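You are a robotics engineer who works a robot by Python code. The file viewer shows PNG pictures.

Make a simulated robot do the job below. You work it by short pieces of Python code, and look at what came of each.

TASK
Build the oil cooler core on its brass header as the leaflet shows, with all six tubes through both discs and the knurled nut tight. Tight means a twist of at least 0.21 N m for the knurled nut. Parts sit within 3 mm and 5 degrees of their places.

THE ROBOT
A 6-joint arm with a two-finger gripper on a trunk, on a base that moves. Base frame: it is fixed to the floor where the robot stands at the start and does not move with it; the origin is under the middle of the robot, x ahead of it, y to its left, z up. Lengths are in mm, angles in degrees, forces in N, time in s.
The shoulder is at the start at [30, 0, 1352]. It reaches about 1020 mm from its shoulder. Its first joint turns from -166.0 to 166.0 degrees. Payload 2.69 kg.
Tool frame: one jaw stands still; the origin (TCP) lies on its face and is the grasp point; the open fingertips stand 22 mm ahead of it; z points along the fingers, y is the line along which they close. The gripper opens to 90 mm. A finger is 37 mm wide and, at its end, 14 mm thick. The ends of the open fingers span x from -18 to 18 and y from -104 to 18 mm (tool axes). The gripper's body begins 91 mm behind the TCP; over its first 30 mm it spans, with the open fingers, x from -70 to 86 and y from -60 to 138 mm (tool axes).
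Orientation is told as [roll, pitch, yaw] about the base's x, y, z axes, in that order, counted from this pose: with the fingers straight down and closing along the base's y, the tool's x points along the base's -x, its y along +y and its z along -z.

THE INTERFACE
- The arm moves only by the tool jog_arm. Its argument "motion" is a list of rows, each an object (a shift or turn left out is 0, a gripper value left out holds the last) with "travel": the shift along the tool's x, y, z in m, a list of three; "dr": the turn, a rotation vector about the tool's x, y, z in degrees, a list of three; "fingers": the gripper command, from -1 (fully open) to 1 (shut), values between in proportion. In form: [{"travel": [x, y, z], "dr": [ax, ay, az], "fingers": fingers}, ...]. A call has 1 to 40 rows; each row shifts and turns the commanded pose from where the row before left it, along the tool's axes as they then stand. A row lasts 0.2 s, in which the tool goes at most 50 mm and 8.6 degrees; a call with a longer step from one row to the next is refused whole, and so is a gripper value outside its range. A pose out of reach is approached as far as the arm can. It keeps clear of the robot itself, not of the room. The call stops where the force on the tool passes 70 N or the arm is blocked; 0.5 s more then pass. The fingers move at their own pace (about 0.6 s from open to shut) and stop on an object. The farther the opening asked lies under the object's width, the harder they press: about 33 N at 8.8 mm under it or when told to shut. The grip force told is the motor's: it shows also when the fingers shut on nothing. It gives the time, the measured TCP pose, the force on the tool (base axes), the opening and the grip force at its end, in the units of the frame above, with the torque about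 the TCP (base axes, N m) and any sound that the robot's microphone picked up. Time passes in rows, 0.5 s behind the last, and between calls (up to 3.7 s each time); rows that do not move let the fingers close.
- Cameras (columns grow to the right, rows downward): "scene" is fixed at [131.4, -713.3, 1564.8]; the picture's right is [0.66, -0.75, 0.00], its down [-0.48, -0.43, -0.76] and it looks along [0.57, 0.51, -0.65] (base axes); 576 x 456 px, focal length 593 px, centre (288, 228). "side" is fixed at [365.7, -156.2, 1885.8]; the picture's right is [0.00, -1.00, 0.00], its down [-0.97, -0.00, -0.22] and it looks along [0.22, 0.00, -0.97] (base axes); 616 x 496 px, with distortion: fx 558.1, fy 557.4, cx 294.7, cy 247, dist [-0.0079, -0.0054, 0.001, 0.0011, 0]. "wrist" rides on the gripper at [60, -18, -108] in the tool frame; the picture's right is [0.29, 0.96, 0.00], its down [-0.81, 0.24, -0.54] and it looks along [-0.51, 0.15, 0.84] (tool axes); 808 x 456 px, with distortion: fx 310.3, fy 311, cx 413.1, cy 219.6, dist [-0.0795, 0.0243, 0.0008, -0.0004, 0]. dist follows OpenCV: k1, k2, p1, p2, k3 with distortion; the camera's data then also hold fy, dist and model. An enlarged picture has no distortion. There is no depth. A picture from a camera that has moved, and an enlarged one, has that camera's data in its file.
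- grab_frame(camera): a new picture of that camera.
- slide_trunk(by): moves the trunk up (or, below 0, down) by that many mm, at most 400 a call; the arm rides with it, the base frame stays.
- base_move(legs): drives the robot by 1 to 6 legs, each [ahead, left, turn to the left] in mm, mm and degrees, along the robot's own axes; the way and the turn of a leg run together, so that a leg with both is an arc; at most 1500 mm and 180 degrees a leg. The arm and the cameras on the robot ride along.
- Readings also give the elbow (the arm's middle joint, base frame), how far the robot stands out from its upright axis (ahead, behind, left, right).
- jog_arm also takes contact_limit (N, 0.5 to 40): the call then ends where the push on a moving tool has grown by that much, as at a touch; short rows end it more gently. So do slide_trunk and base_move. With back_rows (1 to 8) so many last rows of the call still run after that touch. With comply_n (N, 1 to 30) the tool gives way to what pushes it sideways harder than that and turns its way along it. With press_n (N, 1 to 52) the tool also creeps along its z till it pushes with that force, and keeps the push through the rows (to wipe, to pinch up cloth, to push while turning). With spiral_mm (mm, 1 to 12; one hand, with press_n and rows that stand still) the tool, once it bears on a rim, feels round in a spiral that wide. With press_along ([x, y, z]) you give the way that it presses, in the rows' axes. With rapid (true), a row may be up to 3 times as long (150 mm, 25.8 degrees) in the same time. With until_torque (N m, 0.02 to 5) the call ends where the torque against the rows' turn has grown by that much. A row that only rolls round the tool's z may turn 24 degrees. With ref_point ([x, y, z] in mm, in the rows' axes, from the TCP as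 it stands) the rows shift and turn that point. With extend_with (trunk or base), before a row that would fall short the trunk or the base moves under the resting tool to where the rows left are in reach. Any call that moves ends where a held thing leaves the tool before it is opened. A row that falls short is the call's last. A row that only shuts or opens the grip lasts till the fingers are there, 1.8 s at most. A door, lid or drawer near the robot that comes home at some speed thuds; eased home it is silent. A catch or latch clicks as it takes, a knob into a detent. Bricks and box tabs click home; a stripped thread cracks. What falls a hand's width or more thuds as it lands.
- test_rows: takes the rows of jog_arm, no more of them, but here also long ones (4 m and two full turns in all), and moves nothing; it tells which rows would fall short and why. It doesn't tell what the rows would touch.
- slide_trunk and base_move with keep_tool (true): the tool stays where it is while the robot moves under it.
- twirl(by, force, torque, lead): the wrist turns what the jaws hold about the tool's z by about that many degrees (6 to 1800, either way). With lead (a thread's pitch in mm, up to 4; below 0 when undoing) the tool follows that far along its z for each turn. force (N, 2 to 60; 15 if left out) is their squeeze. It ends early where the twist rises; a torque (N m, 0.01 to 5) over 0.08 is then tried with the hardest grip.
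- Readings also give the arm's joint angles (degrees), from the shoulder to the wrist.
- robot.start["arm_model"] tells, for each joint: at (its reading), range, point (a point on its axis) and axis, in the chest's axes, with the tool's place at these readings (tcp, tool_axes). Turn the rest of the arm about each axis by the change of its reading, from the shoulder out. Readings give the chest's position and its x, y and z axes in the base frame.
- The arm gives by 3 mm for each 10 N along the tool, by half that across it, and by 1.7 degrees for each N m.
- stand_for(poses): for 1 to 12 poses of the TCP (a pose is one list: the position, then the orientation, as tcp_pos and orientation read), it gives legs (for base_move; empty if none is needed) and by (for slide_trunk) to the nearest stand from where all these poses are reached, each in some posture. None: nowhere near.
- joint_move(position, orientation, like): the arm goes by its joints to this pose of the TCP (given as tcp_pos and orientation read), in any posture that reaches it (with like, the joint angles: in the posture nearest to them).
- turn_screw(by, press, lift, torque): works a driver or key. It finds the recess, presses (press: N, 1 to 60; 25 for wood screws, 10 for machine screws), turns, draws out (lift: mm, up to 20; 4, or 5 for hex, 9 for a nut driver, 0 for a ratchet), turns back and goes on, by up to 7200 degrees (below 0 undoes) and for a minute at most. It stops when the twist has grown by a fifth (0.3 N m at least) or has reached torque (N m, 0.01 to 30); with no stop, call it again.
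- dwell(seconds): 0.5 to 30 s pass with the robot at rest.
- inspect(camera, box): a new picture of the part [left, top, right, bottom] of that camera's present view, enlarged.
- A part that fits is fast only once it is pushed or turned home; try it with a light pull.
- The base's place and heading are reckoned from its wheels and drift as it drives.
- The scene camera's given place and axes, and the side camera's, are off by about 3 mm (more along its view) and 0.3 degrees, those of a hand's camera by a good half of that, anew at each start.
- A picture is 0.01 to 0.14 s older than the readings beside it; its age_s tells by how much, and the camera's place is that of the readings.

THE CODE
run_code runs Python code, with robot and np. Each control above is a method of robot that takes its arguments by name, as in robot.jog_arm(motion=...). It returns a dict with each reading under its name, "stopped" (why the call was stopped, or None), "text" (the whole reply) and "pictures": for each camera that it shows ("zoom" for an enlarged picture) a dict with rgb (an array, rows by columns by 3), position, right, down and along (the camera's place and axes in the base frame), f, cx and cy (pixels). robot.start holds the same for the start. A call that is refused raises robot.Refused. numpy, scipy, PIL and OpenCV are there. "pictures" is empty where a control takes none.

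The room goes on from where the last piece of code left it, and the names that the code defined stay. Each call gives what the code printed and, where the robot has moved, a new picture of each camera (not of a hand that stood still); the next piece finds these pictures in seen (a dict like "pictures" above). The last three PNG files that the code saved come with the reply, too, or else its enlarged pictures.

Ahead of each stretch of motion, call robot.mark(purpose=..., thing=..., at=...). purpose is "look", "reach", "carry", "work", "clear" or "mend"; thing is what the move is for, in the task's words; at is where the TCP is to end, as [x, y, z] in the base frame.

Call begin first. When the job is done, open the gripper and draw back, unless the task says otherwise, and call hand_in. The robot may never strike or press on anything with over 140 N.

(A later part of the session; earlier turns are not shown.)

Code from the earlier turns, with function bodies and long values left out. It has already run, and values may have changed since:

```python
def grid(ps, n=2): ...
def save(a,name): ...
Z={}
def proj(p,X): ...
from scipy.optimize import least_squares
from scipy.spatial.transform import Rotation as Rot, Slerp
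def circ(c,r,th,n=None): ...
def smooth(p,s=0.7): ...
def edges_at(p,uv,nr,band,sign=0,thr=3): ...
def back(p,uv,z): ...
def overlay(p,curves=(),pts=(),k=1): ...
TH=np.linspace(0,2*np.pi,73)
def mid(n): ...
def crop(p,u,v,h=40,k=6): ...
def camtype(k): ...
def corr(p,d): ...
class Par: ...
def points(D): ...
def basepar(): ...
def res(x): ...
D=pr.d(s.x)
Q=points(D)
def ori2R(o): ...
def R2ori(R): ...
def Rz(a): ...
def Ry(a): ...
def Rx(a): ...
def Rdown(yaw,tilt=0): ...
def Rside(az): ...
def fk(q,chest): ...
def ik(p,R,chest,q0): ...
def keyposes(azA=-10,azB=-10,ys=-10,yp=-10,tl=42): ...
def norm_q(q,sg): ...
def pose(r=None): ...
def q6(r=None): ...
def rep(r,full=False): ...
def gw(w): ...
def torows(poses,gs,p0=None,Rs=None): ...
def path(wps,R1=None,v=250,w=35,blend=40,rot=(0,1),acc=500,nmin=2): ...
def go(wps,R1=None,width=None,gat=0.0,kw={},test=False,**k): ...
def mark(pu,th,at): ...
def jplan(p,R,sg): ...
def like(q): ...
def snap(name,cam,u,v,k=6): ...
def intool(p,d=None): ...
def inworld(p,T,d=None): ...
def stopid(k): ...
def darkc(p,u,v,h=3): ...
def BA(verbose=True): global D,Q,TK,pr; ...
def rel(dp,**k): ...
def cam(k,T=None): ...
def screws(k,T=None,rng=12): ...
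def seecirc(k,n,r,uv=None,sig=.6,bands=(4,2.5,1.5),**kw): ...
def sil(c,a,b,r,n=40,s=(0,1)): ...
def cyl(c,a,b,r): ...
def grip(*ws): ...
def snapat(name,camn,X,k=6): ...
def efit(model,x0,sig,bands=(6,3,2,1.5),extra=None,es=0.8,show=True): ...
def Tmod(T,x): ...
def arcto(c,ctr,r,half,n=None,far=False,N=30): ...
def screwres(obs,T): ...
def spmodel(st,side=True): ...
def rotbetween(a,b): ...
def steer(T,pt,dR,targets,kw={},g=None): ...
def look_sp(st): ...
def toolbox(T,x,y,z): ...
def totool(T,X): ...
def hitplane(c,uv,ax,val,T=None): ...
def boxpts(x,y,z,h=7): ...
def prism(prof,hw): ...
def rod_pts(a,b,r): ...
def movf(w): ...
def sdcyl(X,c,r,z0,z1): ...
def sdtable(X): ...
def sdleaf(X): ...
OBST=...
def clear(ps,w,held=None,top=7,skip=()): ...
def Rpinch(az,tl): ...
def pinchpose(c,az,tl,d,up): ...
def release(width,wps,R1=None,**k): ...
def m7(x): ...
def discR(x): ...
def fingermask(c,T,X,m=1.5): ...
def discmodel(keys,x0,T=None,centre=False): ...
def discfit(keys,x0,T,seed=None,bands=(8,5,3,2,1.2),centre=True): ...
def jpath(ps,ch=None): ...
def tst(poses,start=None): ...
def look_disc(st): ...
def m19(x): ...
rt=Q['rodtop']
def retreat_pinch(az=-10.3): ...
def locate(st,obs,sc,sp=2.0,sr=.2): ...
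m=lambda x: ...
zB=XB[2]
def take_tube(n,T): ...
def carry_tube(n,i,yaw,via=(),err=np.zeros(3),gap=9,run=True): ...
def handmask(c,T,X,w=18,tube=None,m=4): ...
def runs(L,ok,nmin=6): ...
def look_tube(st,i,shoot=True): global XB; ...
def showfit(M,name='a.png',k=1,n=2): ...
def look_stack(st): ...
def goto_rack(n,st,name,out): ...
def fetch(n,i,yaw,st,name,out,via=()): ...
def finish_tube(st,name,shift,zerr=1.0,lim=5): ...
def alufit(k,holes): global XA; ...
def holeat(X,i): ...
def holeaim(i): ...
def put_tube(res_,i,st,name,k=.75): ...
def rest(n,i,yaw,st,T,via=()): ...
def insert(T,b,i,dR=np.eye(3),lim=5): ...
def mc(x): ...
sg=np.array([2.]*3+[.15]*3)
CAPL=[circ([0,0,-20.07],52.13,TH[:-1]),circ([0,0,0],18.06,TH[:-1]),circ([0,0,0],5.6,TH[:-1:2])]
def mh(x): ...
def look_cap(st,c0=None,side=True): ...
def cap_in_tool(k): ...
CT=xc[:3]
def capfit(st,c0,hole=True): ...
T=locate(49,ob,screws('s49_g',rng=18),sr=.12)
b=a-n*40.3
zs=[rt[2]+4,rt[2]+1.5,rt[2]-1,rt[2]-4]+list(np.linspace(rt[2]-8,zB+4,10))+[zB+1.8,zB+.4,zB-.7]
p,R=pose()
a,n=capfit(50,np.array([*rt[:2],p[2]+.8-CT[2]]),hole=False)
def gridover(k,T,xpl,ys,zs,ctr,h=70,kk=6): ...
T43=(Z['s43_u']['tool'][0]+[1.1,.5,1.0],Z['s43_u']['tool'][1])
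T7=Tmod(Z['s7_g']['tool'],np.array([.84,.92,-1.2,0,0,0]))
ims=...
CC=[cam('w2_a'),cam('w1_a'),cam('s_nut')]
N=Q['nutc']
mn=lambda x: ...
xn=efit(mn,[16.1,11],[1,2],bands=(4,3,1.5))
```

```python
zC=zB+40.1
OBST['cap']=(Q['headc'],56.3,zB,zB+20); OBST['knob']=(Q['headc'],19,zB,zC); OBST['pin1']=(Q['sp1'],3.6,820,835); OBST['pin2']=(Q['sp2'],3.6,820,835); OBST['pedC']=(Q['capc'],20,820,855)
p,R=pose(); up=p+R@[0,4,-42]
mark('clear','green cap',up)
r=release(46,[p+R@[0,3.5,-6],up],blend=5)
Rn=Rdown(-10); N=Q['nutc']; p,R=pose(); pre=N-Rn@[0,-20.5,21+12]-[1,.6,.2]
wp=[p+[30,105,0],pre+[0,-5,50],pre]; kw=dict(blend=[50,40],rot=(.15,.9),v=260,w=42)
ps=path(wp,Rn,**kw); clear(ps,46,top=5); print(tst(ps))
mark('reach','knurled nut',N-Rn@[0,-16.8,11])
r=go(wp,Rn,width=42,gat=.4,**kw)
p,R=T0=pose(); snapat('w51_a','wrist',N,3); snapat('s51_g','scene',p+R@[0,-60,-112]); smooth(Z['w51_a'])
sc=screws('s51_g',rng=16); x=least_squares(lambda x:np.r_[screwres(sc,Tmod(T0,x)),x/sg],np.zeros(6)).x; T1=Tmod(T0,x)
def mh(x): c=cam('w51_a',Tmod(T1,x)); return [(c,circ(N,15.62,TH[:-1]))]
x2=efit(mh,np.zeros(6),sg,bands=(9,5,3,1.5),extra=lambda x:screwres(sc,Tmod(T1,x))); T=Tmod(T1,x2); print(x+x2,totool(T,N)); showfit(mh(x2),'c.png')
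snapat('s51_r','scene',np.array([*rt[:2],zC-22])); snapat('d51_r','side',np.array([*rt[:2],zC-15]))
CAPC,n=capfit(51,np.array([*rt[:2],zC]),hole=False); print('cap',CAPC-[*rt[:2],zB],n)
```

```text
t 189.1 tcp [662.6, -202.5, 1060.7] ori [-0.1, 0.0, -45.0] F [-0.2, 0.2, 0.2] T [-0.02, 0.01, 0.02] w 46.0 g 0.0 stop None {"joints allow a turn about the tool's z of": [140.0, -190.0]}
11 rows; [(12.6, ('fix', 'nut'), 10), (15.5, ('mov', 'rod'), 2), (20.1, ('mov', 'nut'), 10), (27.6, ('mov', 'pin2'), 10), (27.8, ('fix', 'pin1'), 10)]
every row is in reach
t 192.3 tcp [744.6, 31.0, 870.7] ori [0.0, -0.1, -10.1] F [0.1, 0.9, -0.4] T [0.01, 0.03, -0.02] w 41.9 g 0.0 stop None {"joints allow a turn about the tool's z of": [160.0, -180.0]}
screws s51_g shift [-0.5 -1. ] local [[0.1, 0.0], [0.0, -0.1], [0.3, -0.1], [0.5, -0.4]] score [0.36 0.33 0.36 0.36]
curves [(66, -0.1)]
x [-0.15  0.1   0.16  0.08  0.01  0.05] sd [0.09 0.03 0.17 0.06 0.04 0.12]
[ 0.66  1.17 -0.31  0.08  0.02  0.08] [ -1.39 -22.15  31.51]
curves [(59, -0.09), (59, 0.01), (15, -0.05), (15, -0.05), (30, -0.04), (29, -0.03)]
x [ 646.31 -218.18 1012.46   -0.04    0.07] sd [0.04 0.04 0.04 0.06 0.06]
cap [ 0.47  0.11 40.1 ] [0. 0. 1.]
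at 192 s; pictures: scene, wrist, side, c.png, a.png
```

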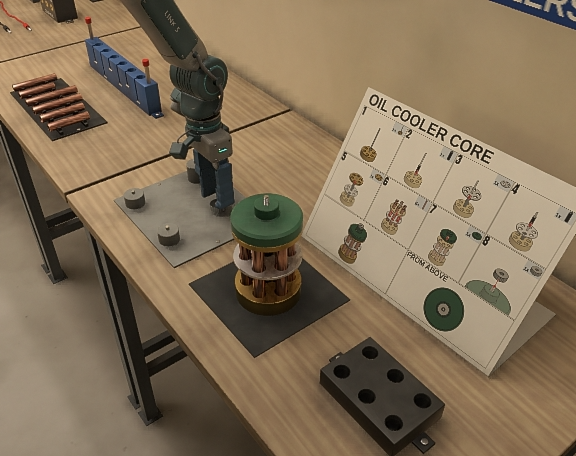

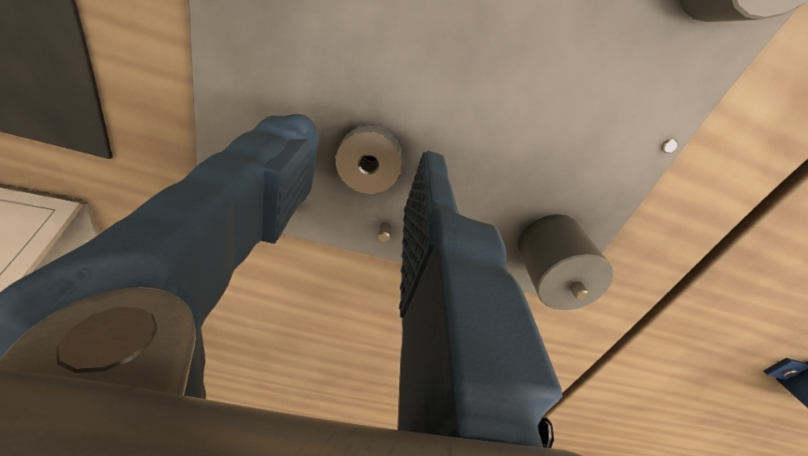

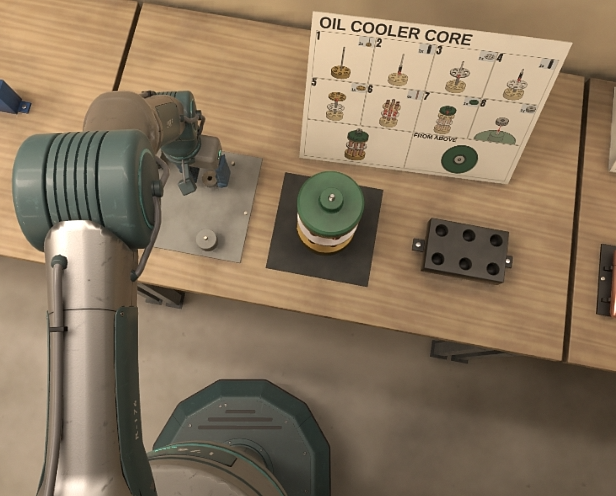

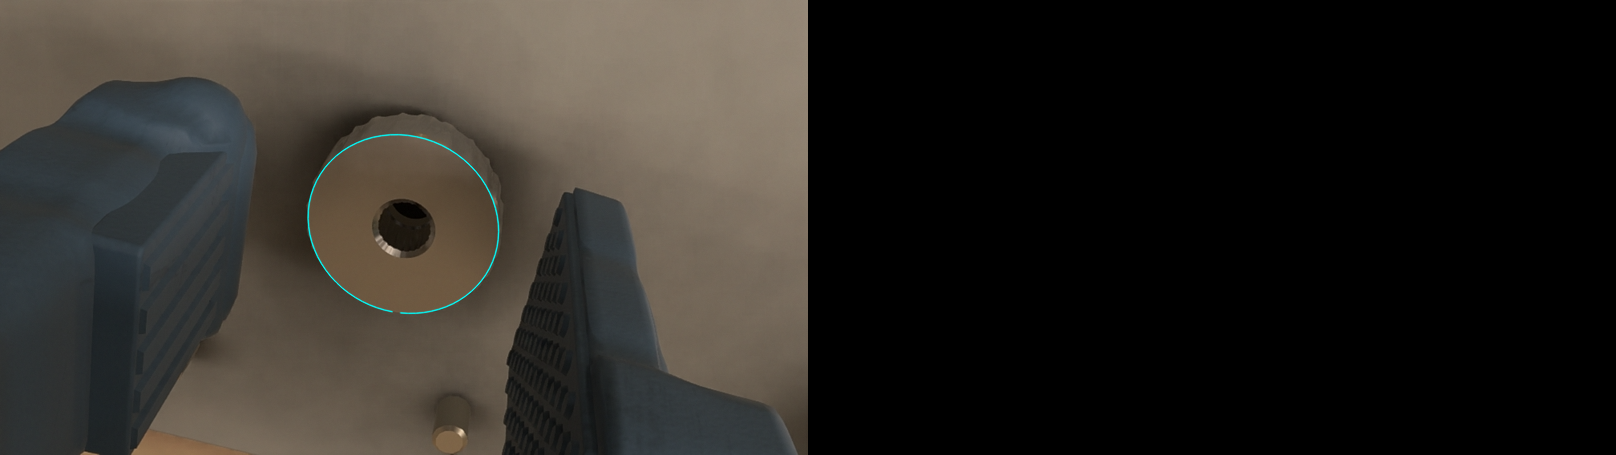

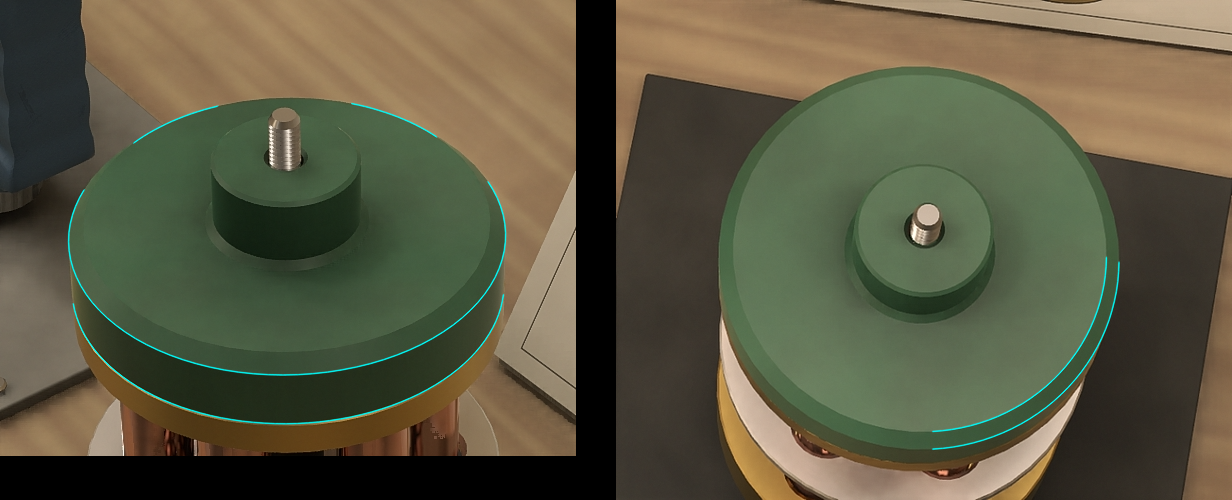

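```python
p,R=pose(); d=N-Rn@[-.2,-17.2,11.0]-T[0]
r=go([p+d+Rn@[0,1.5,-11],p+d],Rn@T[1].T@R,v=80,blend=6)
r=grip(35,22)
def nut_in_tool(st,x0,w=31):
    k='w%s_n'%st; snap(k,'wrist',385,170,2.6); c=intool(Z[k],D['wrist']); smooth(c)
    put=lambda L,x:x[:3]+L@Rot.from_rotvec(np.radians([x[3],x[4],0])).as_matrix().T
    L=circ([0,0,0],15.62,TH[:-1]); L2=circ([0,0,0],5.1,TH[:-1:2])
    m=lambda x:[(c,put(L,x)),(c,put(L2,x))]
    x=efit(m,np.r_[x0,0,0],[2,2,2,3,3],bands=(12,8,5,3,1.5)); showfit(m(x),'c.png'); return x
xn=nut_in_tool(52,[0,-16.5,11])
```

```text
t 193.2 tcp [744.4, 24.8, 850.0] ori [0.0, 0.0, -10.1] F [0.4, -0.7, 0.2] T [0.01, -0.02, 0.01] w 41.9 g 0.1 stop None {"joints allow a turn about the tool's z of": [160.0, -180.0]}
t 194.2 tcp [745.1, 25.4, 851.0] ori [0.0, -0.1, -10.1] F [0.4, 0.0, -0.4] T [-0.03, -0.03, 0.0] w 30.7 g 28.1 stop None {'mean force': [0.04, 0.07, 0.25], "joints allow a turn about the tool's z of": [160.0, -180.0]}
curves [(68, 0.03), (36, -0.44)]
x [  0.24 -16.27  10.57   0.56   0.12] sd [0.1  0.02 0.21 0.35 0.36]
at 194 s; pictures: scene, wrist, side, c.png
```

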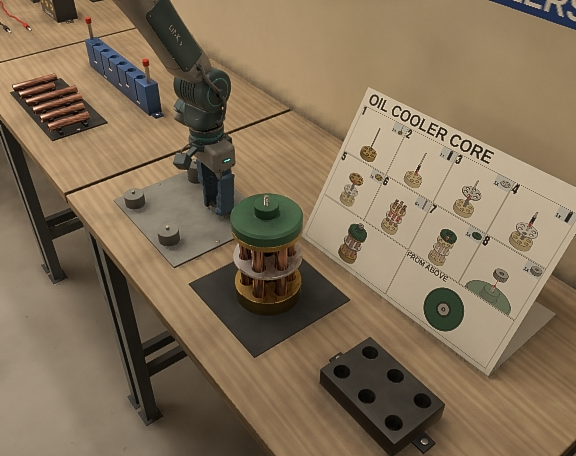

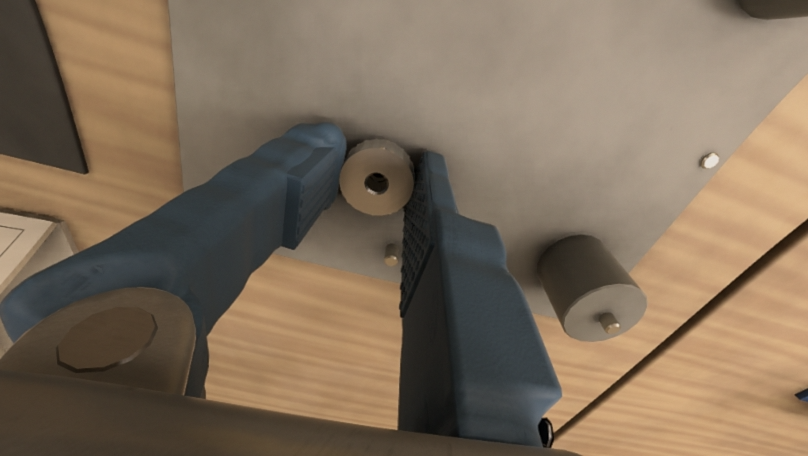

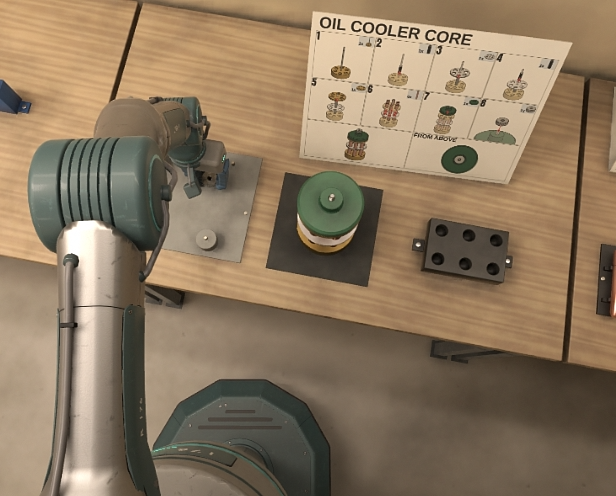

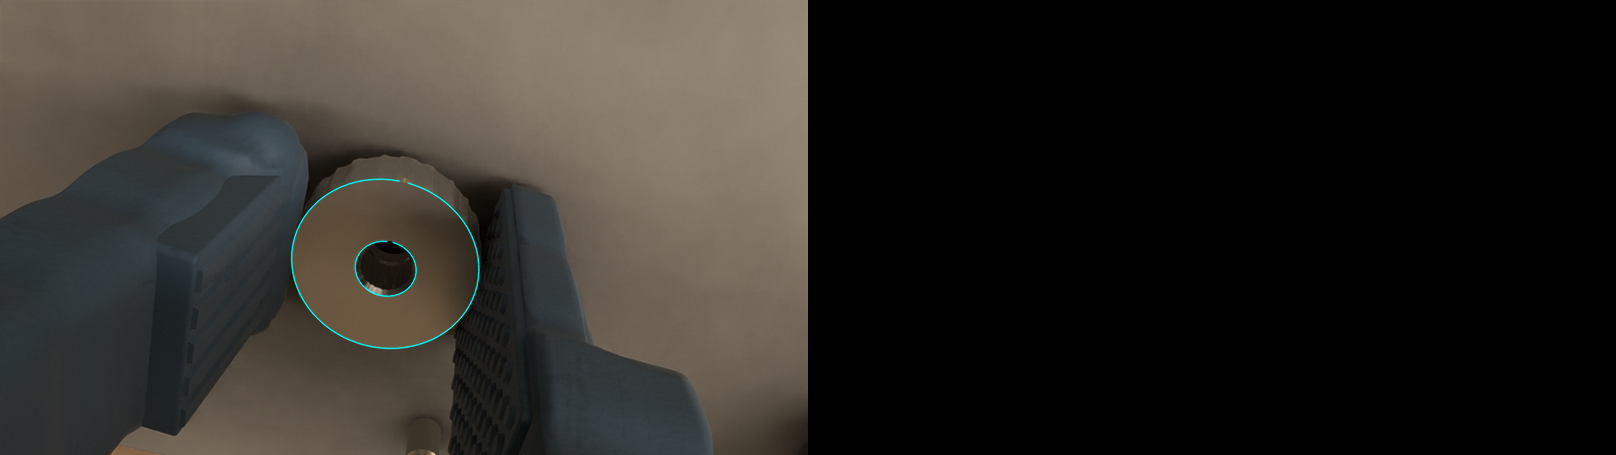

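```python
OBST.pop('nut'); NT=xn[:3].copy(); TN_=11.2
p,R=pose(); R1=Rz(120)@R; tgt=rt+[0,0,TN_+6]-R1@NT-[1.1,.6,.8]
HN=np.r_[circ(NT+[0,0,TN_],16,TH),circ(NT+[0,0,TN_],5,TH)]
wp=[p+[0,0,50],tgt+[35,95,20],tgt+[4,12,9],tgt]; kw=dict(blend=[25,50,12],rot=(.08,.92),v=240,w=42)
ps=path(wp,R1,**kw); clear(ps,31,HN,top=5); t=tst(ps); print(t)
def orbit(p,R,ctr,angs,dz=0):
    return [(ctr+Rz(-a)@(p-ctr)-[0,0,dz*a/360],Rz(-a)@R) for a in angs]
clear(orbit(tgt-[0,0,18],R1,rt,np.arange(0,300,20)),40,top=3,skip=('knob','cap','rod'))
mark('carry','knurled nut',rt+[0,0,TN_-2]-R1@NT)
if t.startswith('every'): r=go(wp,R1,**kw)
xn=nut_in_tool(53,NT)
def hand_by_cap(st,w=31,nut=None):
    p,R=pose(); T1=(p+[1.1,.6,.8],Rot.from_rotvec(np.radians([.05,.08,0])).as_matrix()@R); k='w%s_a'%st; snapat(k,'wrist',CAPC-[0,0,15],1.7); smooth(Z[k]); cw=cam(k,T1)
    nt=rod_pts(NT,NT+[0,0,TN_],17.5) if nut is None else np.array([totool(T1,v) for v in rod_pts(nut,nut-[0,0,TN_],17.5)])
    Lw=[r_ for L in (CAPL[0],circ([0,0,-24.16],56.12,TH[:-1])) for r_ in runs(L+CAPC,handmask(cw,T1,L+CAPC,w=w,tube=nt,m=6)&((L[0,2]>-22)|((L@T1[1][:,0])>-20)))]
    def mh(x): c=cam(k,Tmod(T1,x)); return [(c,L) for L in Lw]
    x2=efit(mh,np.zeros(6),[2,2,2,.12,.12,.1],bands=(6,4,2.5,1.2),show=False); T=TK[str(st)]=Tmod(T1,x2); print('hand err',T[0]-p,x2[3:]); showfit(mh(x2),'b.png'); return T
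T=hand_by_cap(53); NT=xn[:3].copy(); nb=T[0]+T[1]@(NT+[0,0,TN_]); print('nut bottom - rod',nb-rt,'tool z',T[1][:,2]*57.3)
snapat('s53_r','scene',rt); snapat('d53_r','side',rt)
save(grid([overlay(cam(k),[circ(T[0]+T[1]@NT,15.62,TH)]) for k in('s53_r','d53_r')]),'a.png')
```

```text
25 rows; [(5.3, ('held', 'rod'), 24), (12.7, ('held', 'table'), 0), (13.5, ('fix', 'table'), 0), (14.1, ('fix', 'rod'), 22), (15.6, ('mov', 'rod'), 24)]
every row is in reach
15 rows; [(41.7, ('fix', 'brass'), 14), (43.3, ('mov', 'brass'), 14), (52.5, ('fix', 'sp_lo'), 14)]
t 200.3 tcp [629.9, -224.3, 1051.9] ori [0.2, 0.1, 110.1] F [-0.5, 0.5, -1.0] T [-0.03, 0.01, 0.04] w 30.7 g 28.2 stop None {"joints allow a turn about the tool's z of": [300.0, -40.0]}
curves [(72, 0.01), (36, -0.2)]
x [  0.4  -16.25  10.35   0.8    0.24] sd [0.1  0.02 0.2  0.33 0.34]
hand err [0.2  0.36 1.27] [0.01 0.03 0.  ]
nut bottom - rod [-0.44 -0.47  5.45] tool z [ -0.26  -0.1  -57.3 ]
at 200 s; pictures: scene, wrist, side, c.png, b.png, a.png
```

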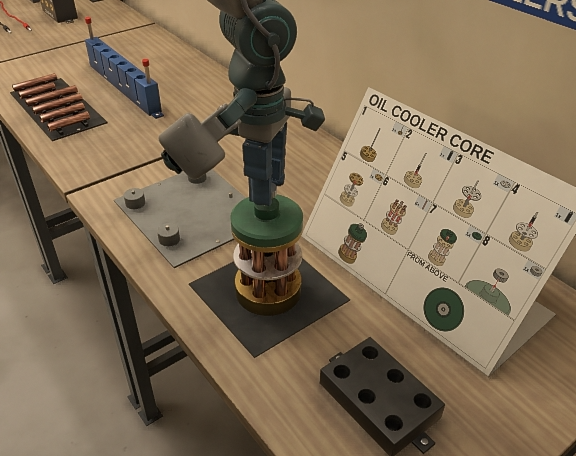

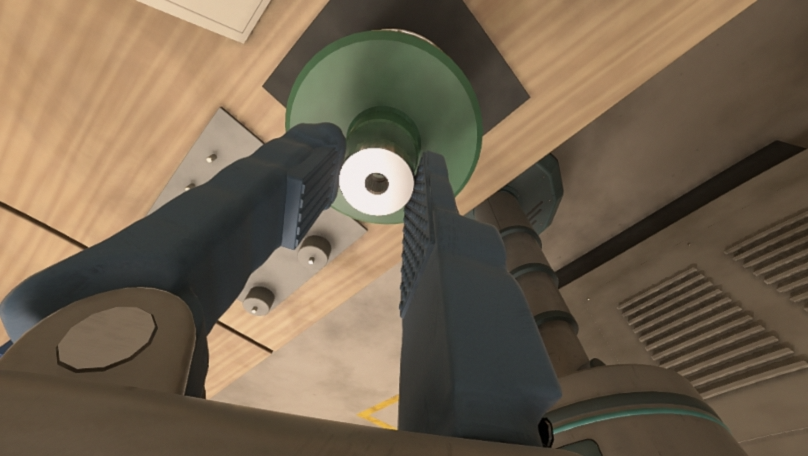

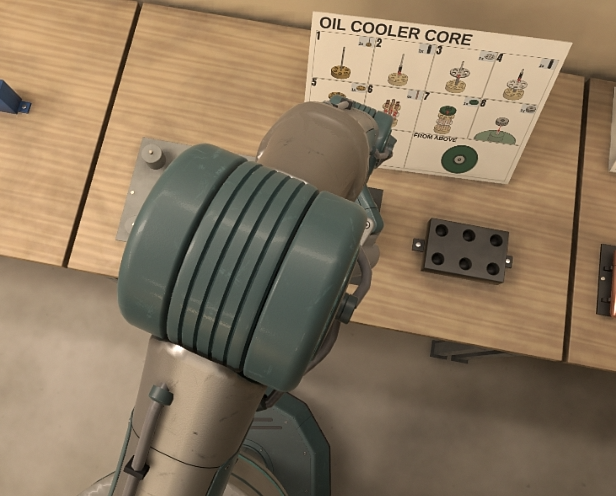

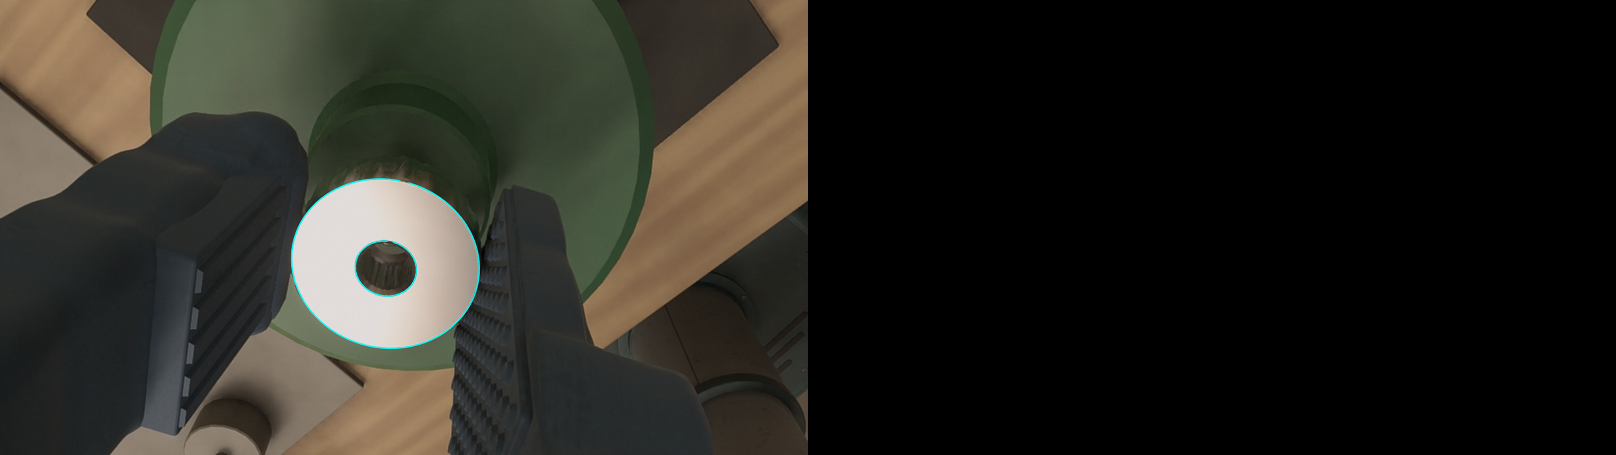

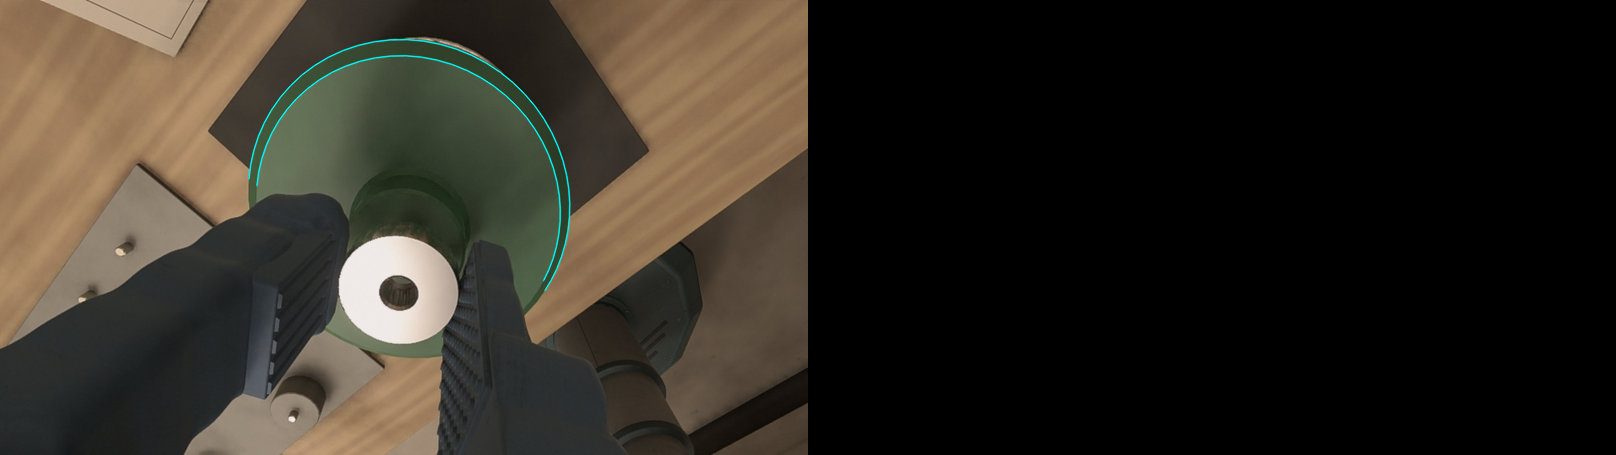

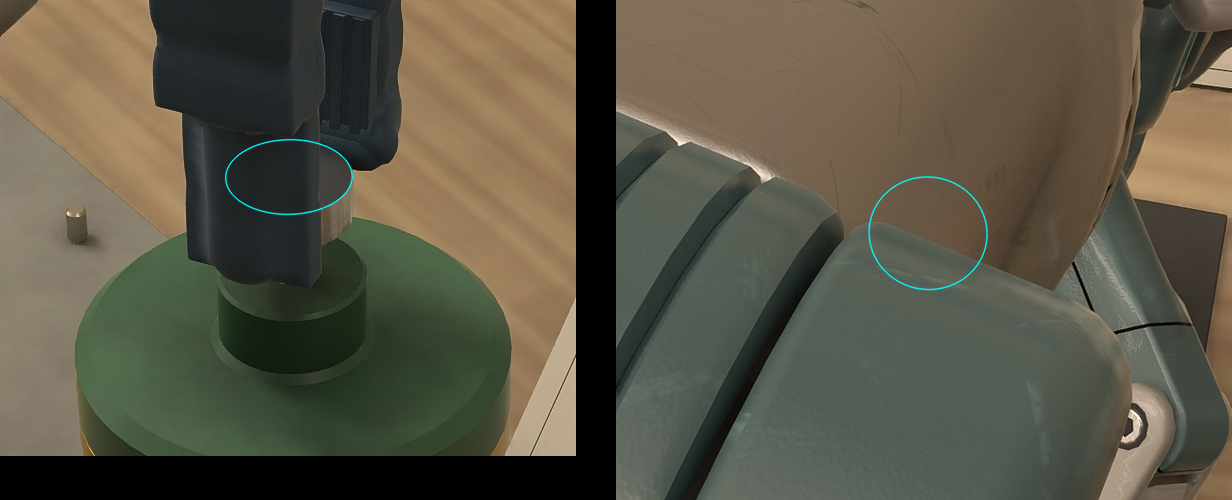

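```python
import inspect as _ins
tg=[[rt[0],rt[1],z] for z in (rt[2]+3.2,rt[2]+1.4,rt[2]+0.4,rt[2]-0.4,rt[2]-1.1,rt[2]-1.8,rt[2]-2.5,rt[2]-3.2)]
r=steer(T,nb,np.eye(3),tg,kw=dict(contact_limit=3))
print(r['text'])
a=snapat('s54_r','scene',rt,6); b=snapat('d54_r','side',rt,6)
save(grid([Z['s54_r']['rgb'],Z['d54_r']['rgb']]) if False else np.hstack([Z['s54_r']['rgb'][:450],Z['d54_r']['rgb'][:450]]),'a.png')
```

```text
t 202.7 tcp [630.3, -222.6, 1044.5] ori [0.3, 0.0, 110.1] F [-1.0, 1.8, -1.3] T [0.05, 0.07, 0.01] w 30.7 g 28.3 stop stopped in row 8: the force on the tool changed by as much as was asked; the commanded pose now lies on the row's line, as far along as the tool got {"joints allow a turn about the tool's z of": [300.0, -40.0], 'stopped in row 8': "the force on the tool changed by as much as was asked; the commanded pose now lies on the row's line, as far along as the tool got"}
clock: 202.7
tcp_pos: [630.3, -222.6, 1044.5]
orientation: [0.3, 0.0, 110.1]
ft_force: [-1.0, 1.8, -1.3]
torque: [0.05, 0.07, 0.01]
gripper_width: 30.7
grasp_force: 28.3
joint angles: [23.4, 49.3, 0.0, 100.0, -0.2, 30.8, -133.4]
elbow: [421.2, -131.7, 1589.3]
joints allow a turn about the tool's z of: [300.0, -40.0]
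trunk travel left (down, up): [-421.0, 119.0]
robot x, y, heading: [86.1, -1.2, -0.2]
stands out: [611.0, 270.0, 270.0, 299.0]
chest position: [89.4, -1.1, 1351.1]
chest axes: [[1.0, -0.0012, -0.0035], [0.0012, 1.0, 0.001], [0.0035, -0.001, 1.0]]
stopped in row 8: the force on the tool changed by as much as was asked; the commanded pose now lies on the row's line, as far along as the tool got
at 203 s; pictures: scene, wrist, side, a.png
```

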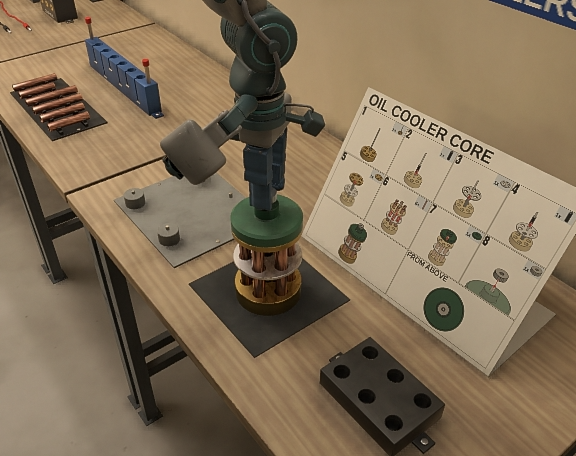

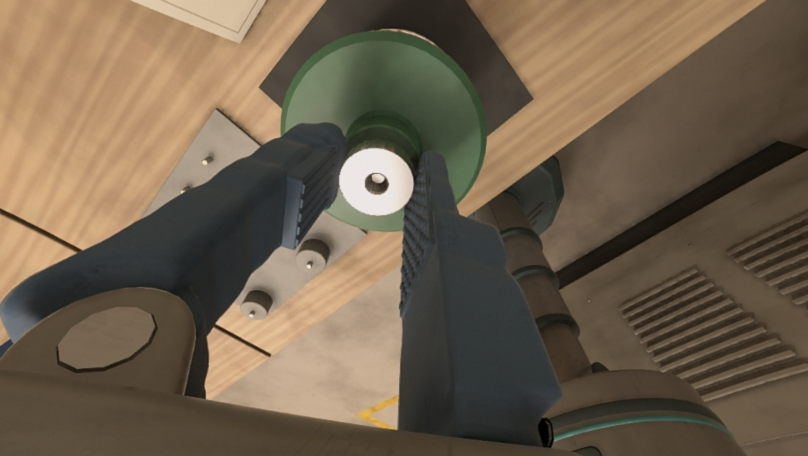

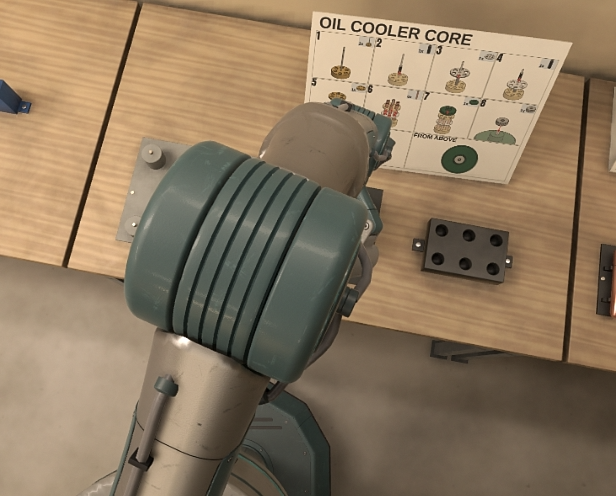

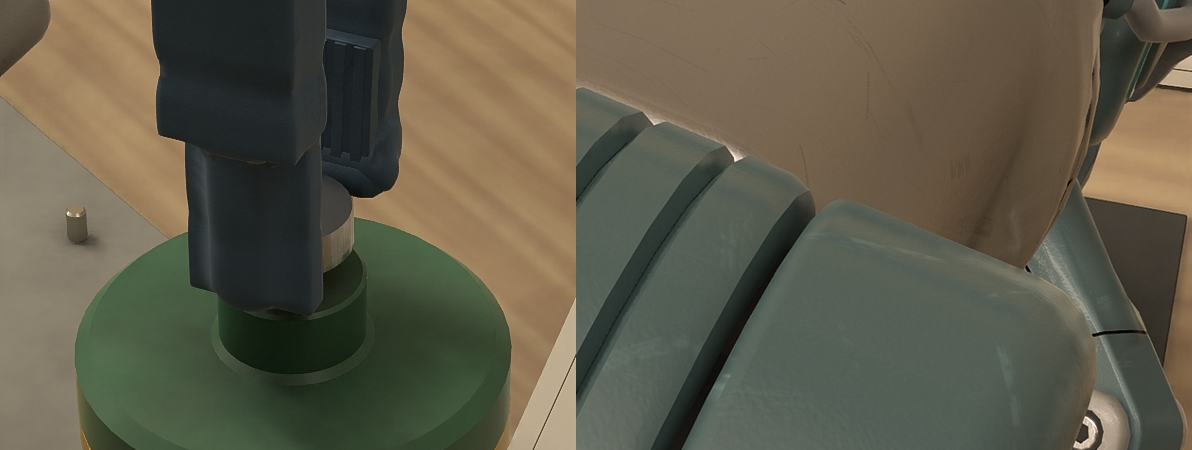

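```python
xn=nut_in_tool('54',NT); print('nut in tool',xn)
T=hand_by_cap('54')
nb=T[0]+T[1]@(xn[:3]+[0,0,TN_]); print('nut bottom - rod top',nb-rt, 'tool z',np.degrees(T[1][:2,2]))
snap('w54_h','wrist',378,180,6); save(Z['w54_h']['rgb'],'a.png')
```

```text
curves [(72, 0.02), (36, -0.12)]
x [  0.18 -16.28  10.73   0.48   0.14] sd [0.1  0.02 0.2  0.33 0.34]
nut in tool [  0.18 -16.28  10.73   0.48   0.14]
hand err [ 0.4  -1.19 -0.12] [0.01 0.02 0.  ]
nut bottom - rod top [ 0.06 -0.09 -3.76] tool z [-0.38 -0.05]
at 203 s; pictures: c.png, b.png, a.png
```

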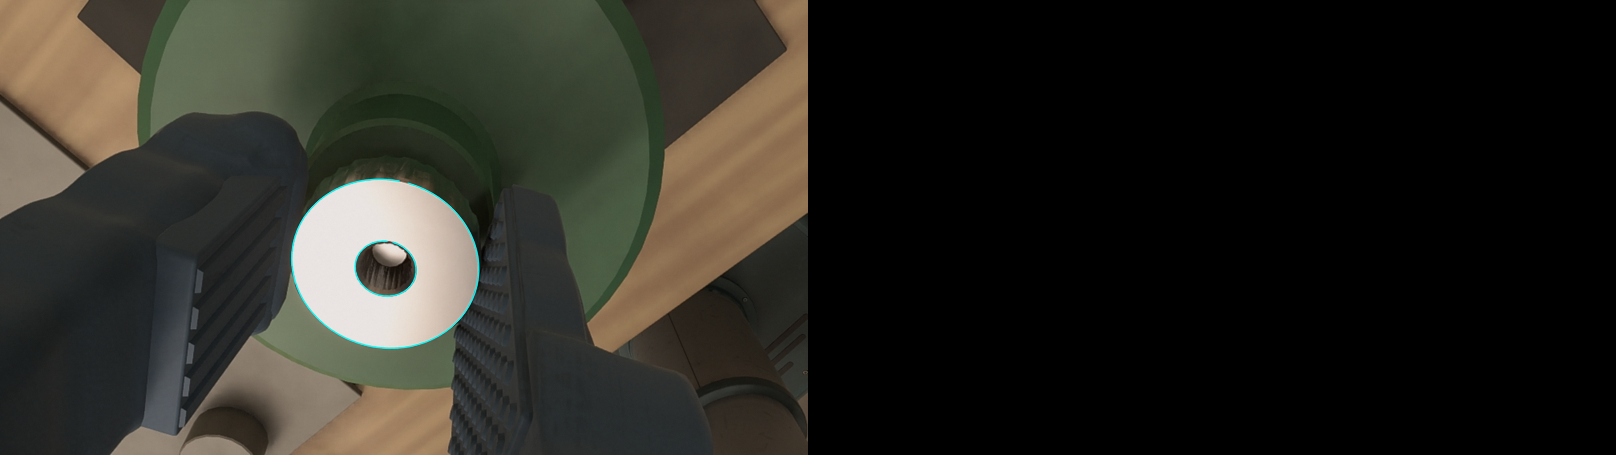

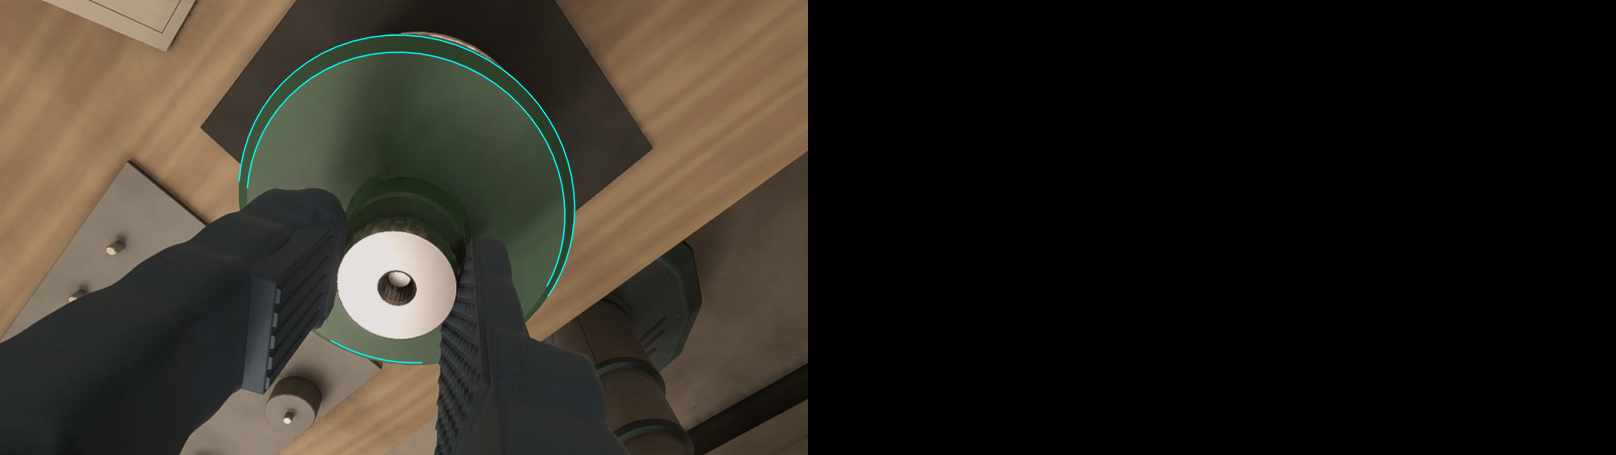

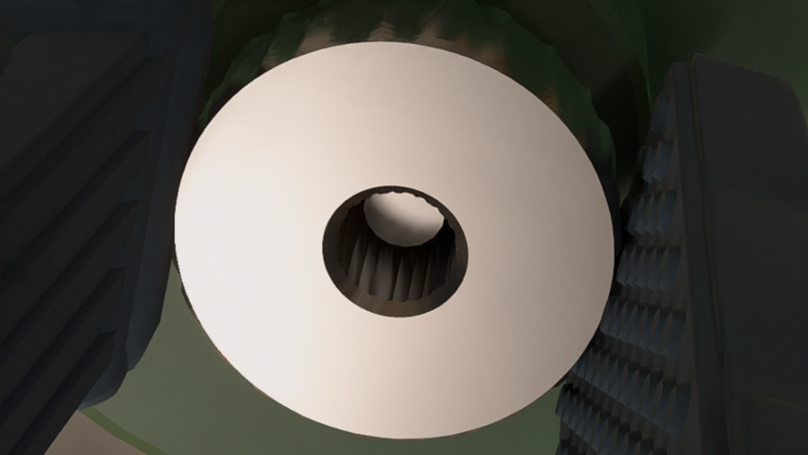

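```python
p,R=pose(); ref=[0.2,-16.27,16.0]
ctr=p+R@np.array(ref)
ang=[0,6,12]+[14]*17+[12,6]
pe=orbit(p,R,ctr,[sum(ang)],1.25)[0][0]
mark('work','knurled nut',pe)
rows=[{'dr':[0,0,float(a)]} for a in ang]
try:
    r=rep(robot.jog_arm(motion=rows,ref_point=ref,press_n=3,until_torque=0.2),True)
except robot.Refused as e:
    print('refused',e)
```

```text
refused row 3 steps farther than a row can; nothing moved
at 203 s; pictures: scene, wrist, side
```

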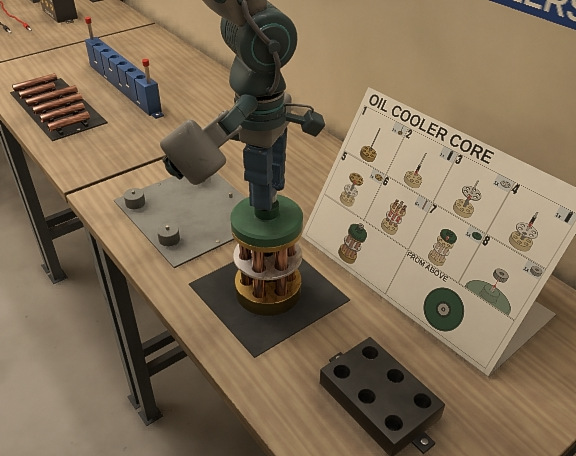

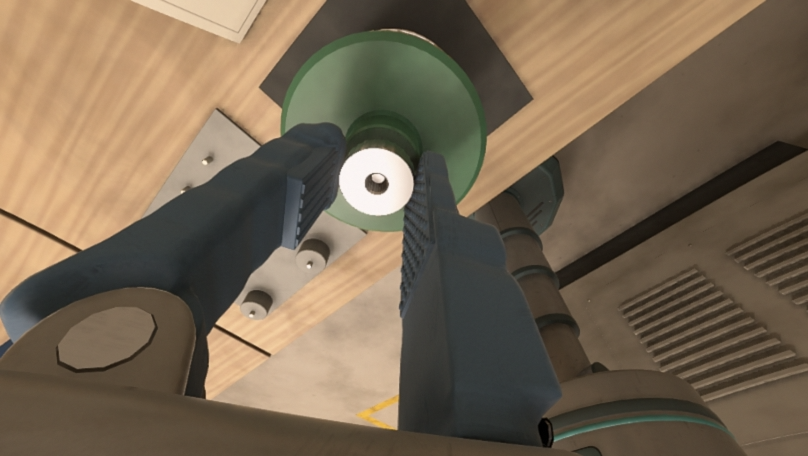

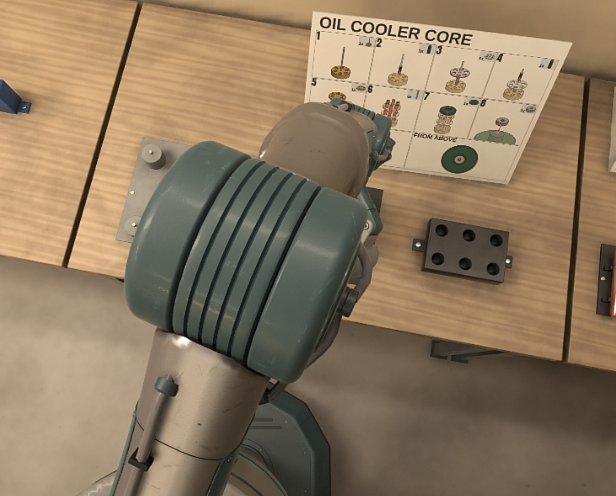

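```python
ang=[0,3,6]+[8.4]*27+[6.5,3.7]
pe=orbit(p,R,ctr,[sum(ang)],1.25)[0][0]
mark('work','knurled nut',pe)
rows=[{'dr':[0,0,float(a)]} for a in ang]
r=rep(robot.jog_arm(motion=rows,ref_point=ref,press_n=3,until_torque=0.2),True)
p1,R1=pose(); print('ctr before',ctr,'after',p1+R1@np.array(ref))
snapat('s55_r','scene',rt,6); snap('w55_h','wrist',378,180,6)
save(np.hstack([Z['s55_r']['rgb'][:450],Z['w55_h']['rgb'][:450]]),'a.png')
```

```text
clock: 209.5
tcp_pos: [656.9, -229.4, 1042.4]
orientation: [-0.2, 0.0, -136.0]
ft_force: [-5.1, 1.2, 3.1]
torque: [-0.08, -0.06, 0.05]
gripper_width: 30.7
grasp_force: 28.4
joint angles: [23.0, 51.7, 0.0, 94.4, 0.3, 33.9, 112.7]
elbow: [431.7, -135.5, 1572.7]
joints allow a turn about the tool's z of: [60.0, -280.0]
trunk travel left (down, up): [-421.0, 119.0]
robot x, y, heading: [86.1, -1.3, -0.2]
stands out: [673.0, 270.0, 270.0, 389.0]
chest position: [87.8, -0.9, 1351.7]
chest axes: [[1.0, -0.0012, -0.0026], [0.0012, 1.0, 0.001], [0.0026, -0.001, 1.0]]
ctr before [ 645.57 -217.23 1028.42] after [ 645.7  -217.52 1026.46]
at 210 s; pictures: scene, wrist, side, a.png
```

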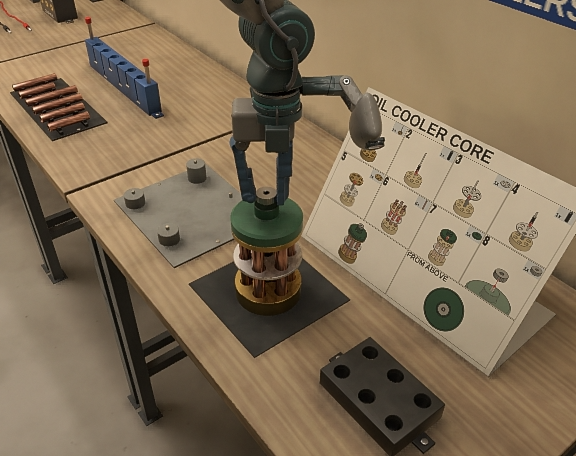

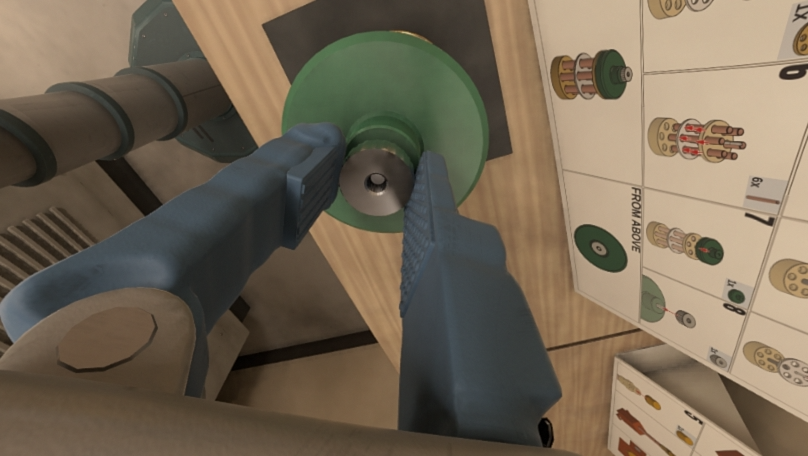

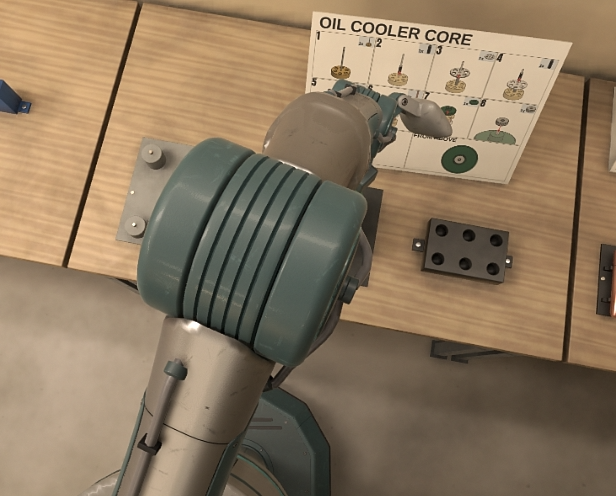

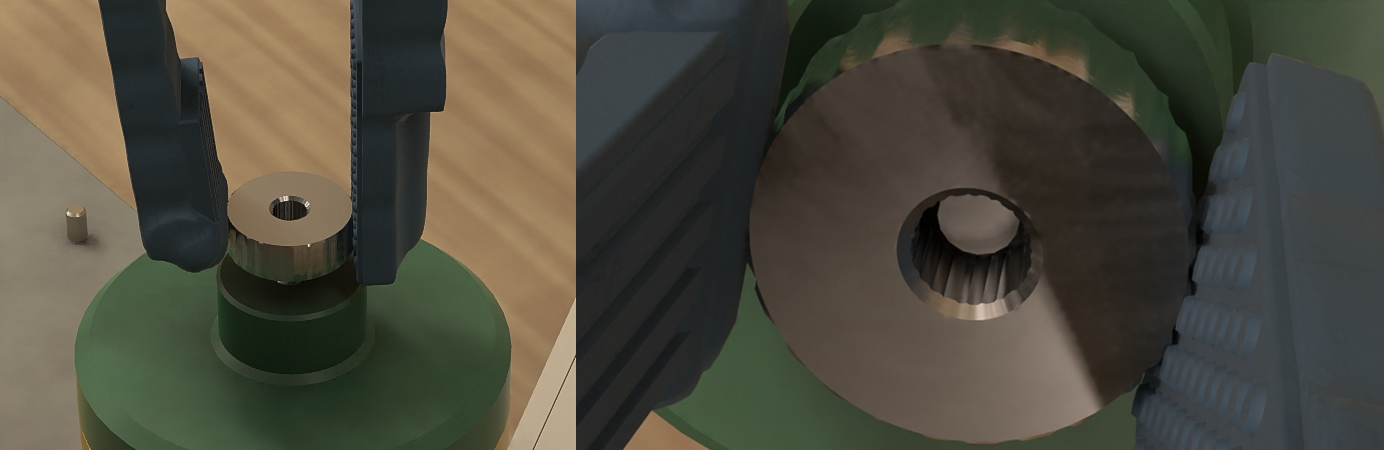

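```python
xn=nut_in_tool('55',NT); print('nut in tool',xn)
T=hand_by_cap('55')
nb=T[0]+T[1]@(xn[:3]+[0,0,TN_]); print('nut bottom - rod top',nb-rt, 'tool z',np.degrees(T[1][:2,2]))
def nutfit(st,x0):
    k='s%s_r'%st; smooth(Z[k]); c=cam(k)
    L=circ([0,0,0],15.62,TH[:-1]); L2=circ([0,0,0],5.1,TH[:-1:2])
    m=lambda x:[(c,x+L),(c,x+L2)]
    x=efit(m,np.array(x0,float),[.3,.3,3],bands=(10,6,4,2.5,1.5)); showfit(m(x),'a.png'); return x
ntop=nutfit('55',[rt[0],rt[1],nb[2]+TN_]); print(ntop, ntop-rt)
```

```text
curves [(65, 0.07), (31, -0.43)]
x [ -0.01 -16.31  10.53  -0.2    0.39] sd [0.12 0.02 0.26 0.39 0.38]
nut in tool [ -0.01 -16.31  10.53  -0.2    0.39]
hand err [ 0.65 -0.75  0.84] [-0.03  0.01  0.  ]
nut bottom - rod top [ 0.28 -0.06 -4.51] tool z [-0.23  0.17]
curves [(70, -0.03), (34, 0.12)]
x [ 645.87 -218.34 1032.59] sd [0.21 0.21 0.22]
[ 645.87 -218.34 1032.59] [ 0.03 -0.04  6.49]
at 210 s; pictures: c.png, b.png, a.png
```

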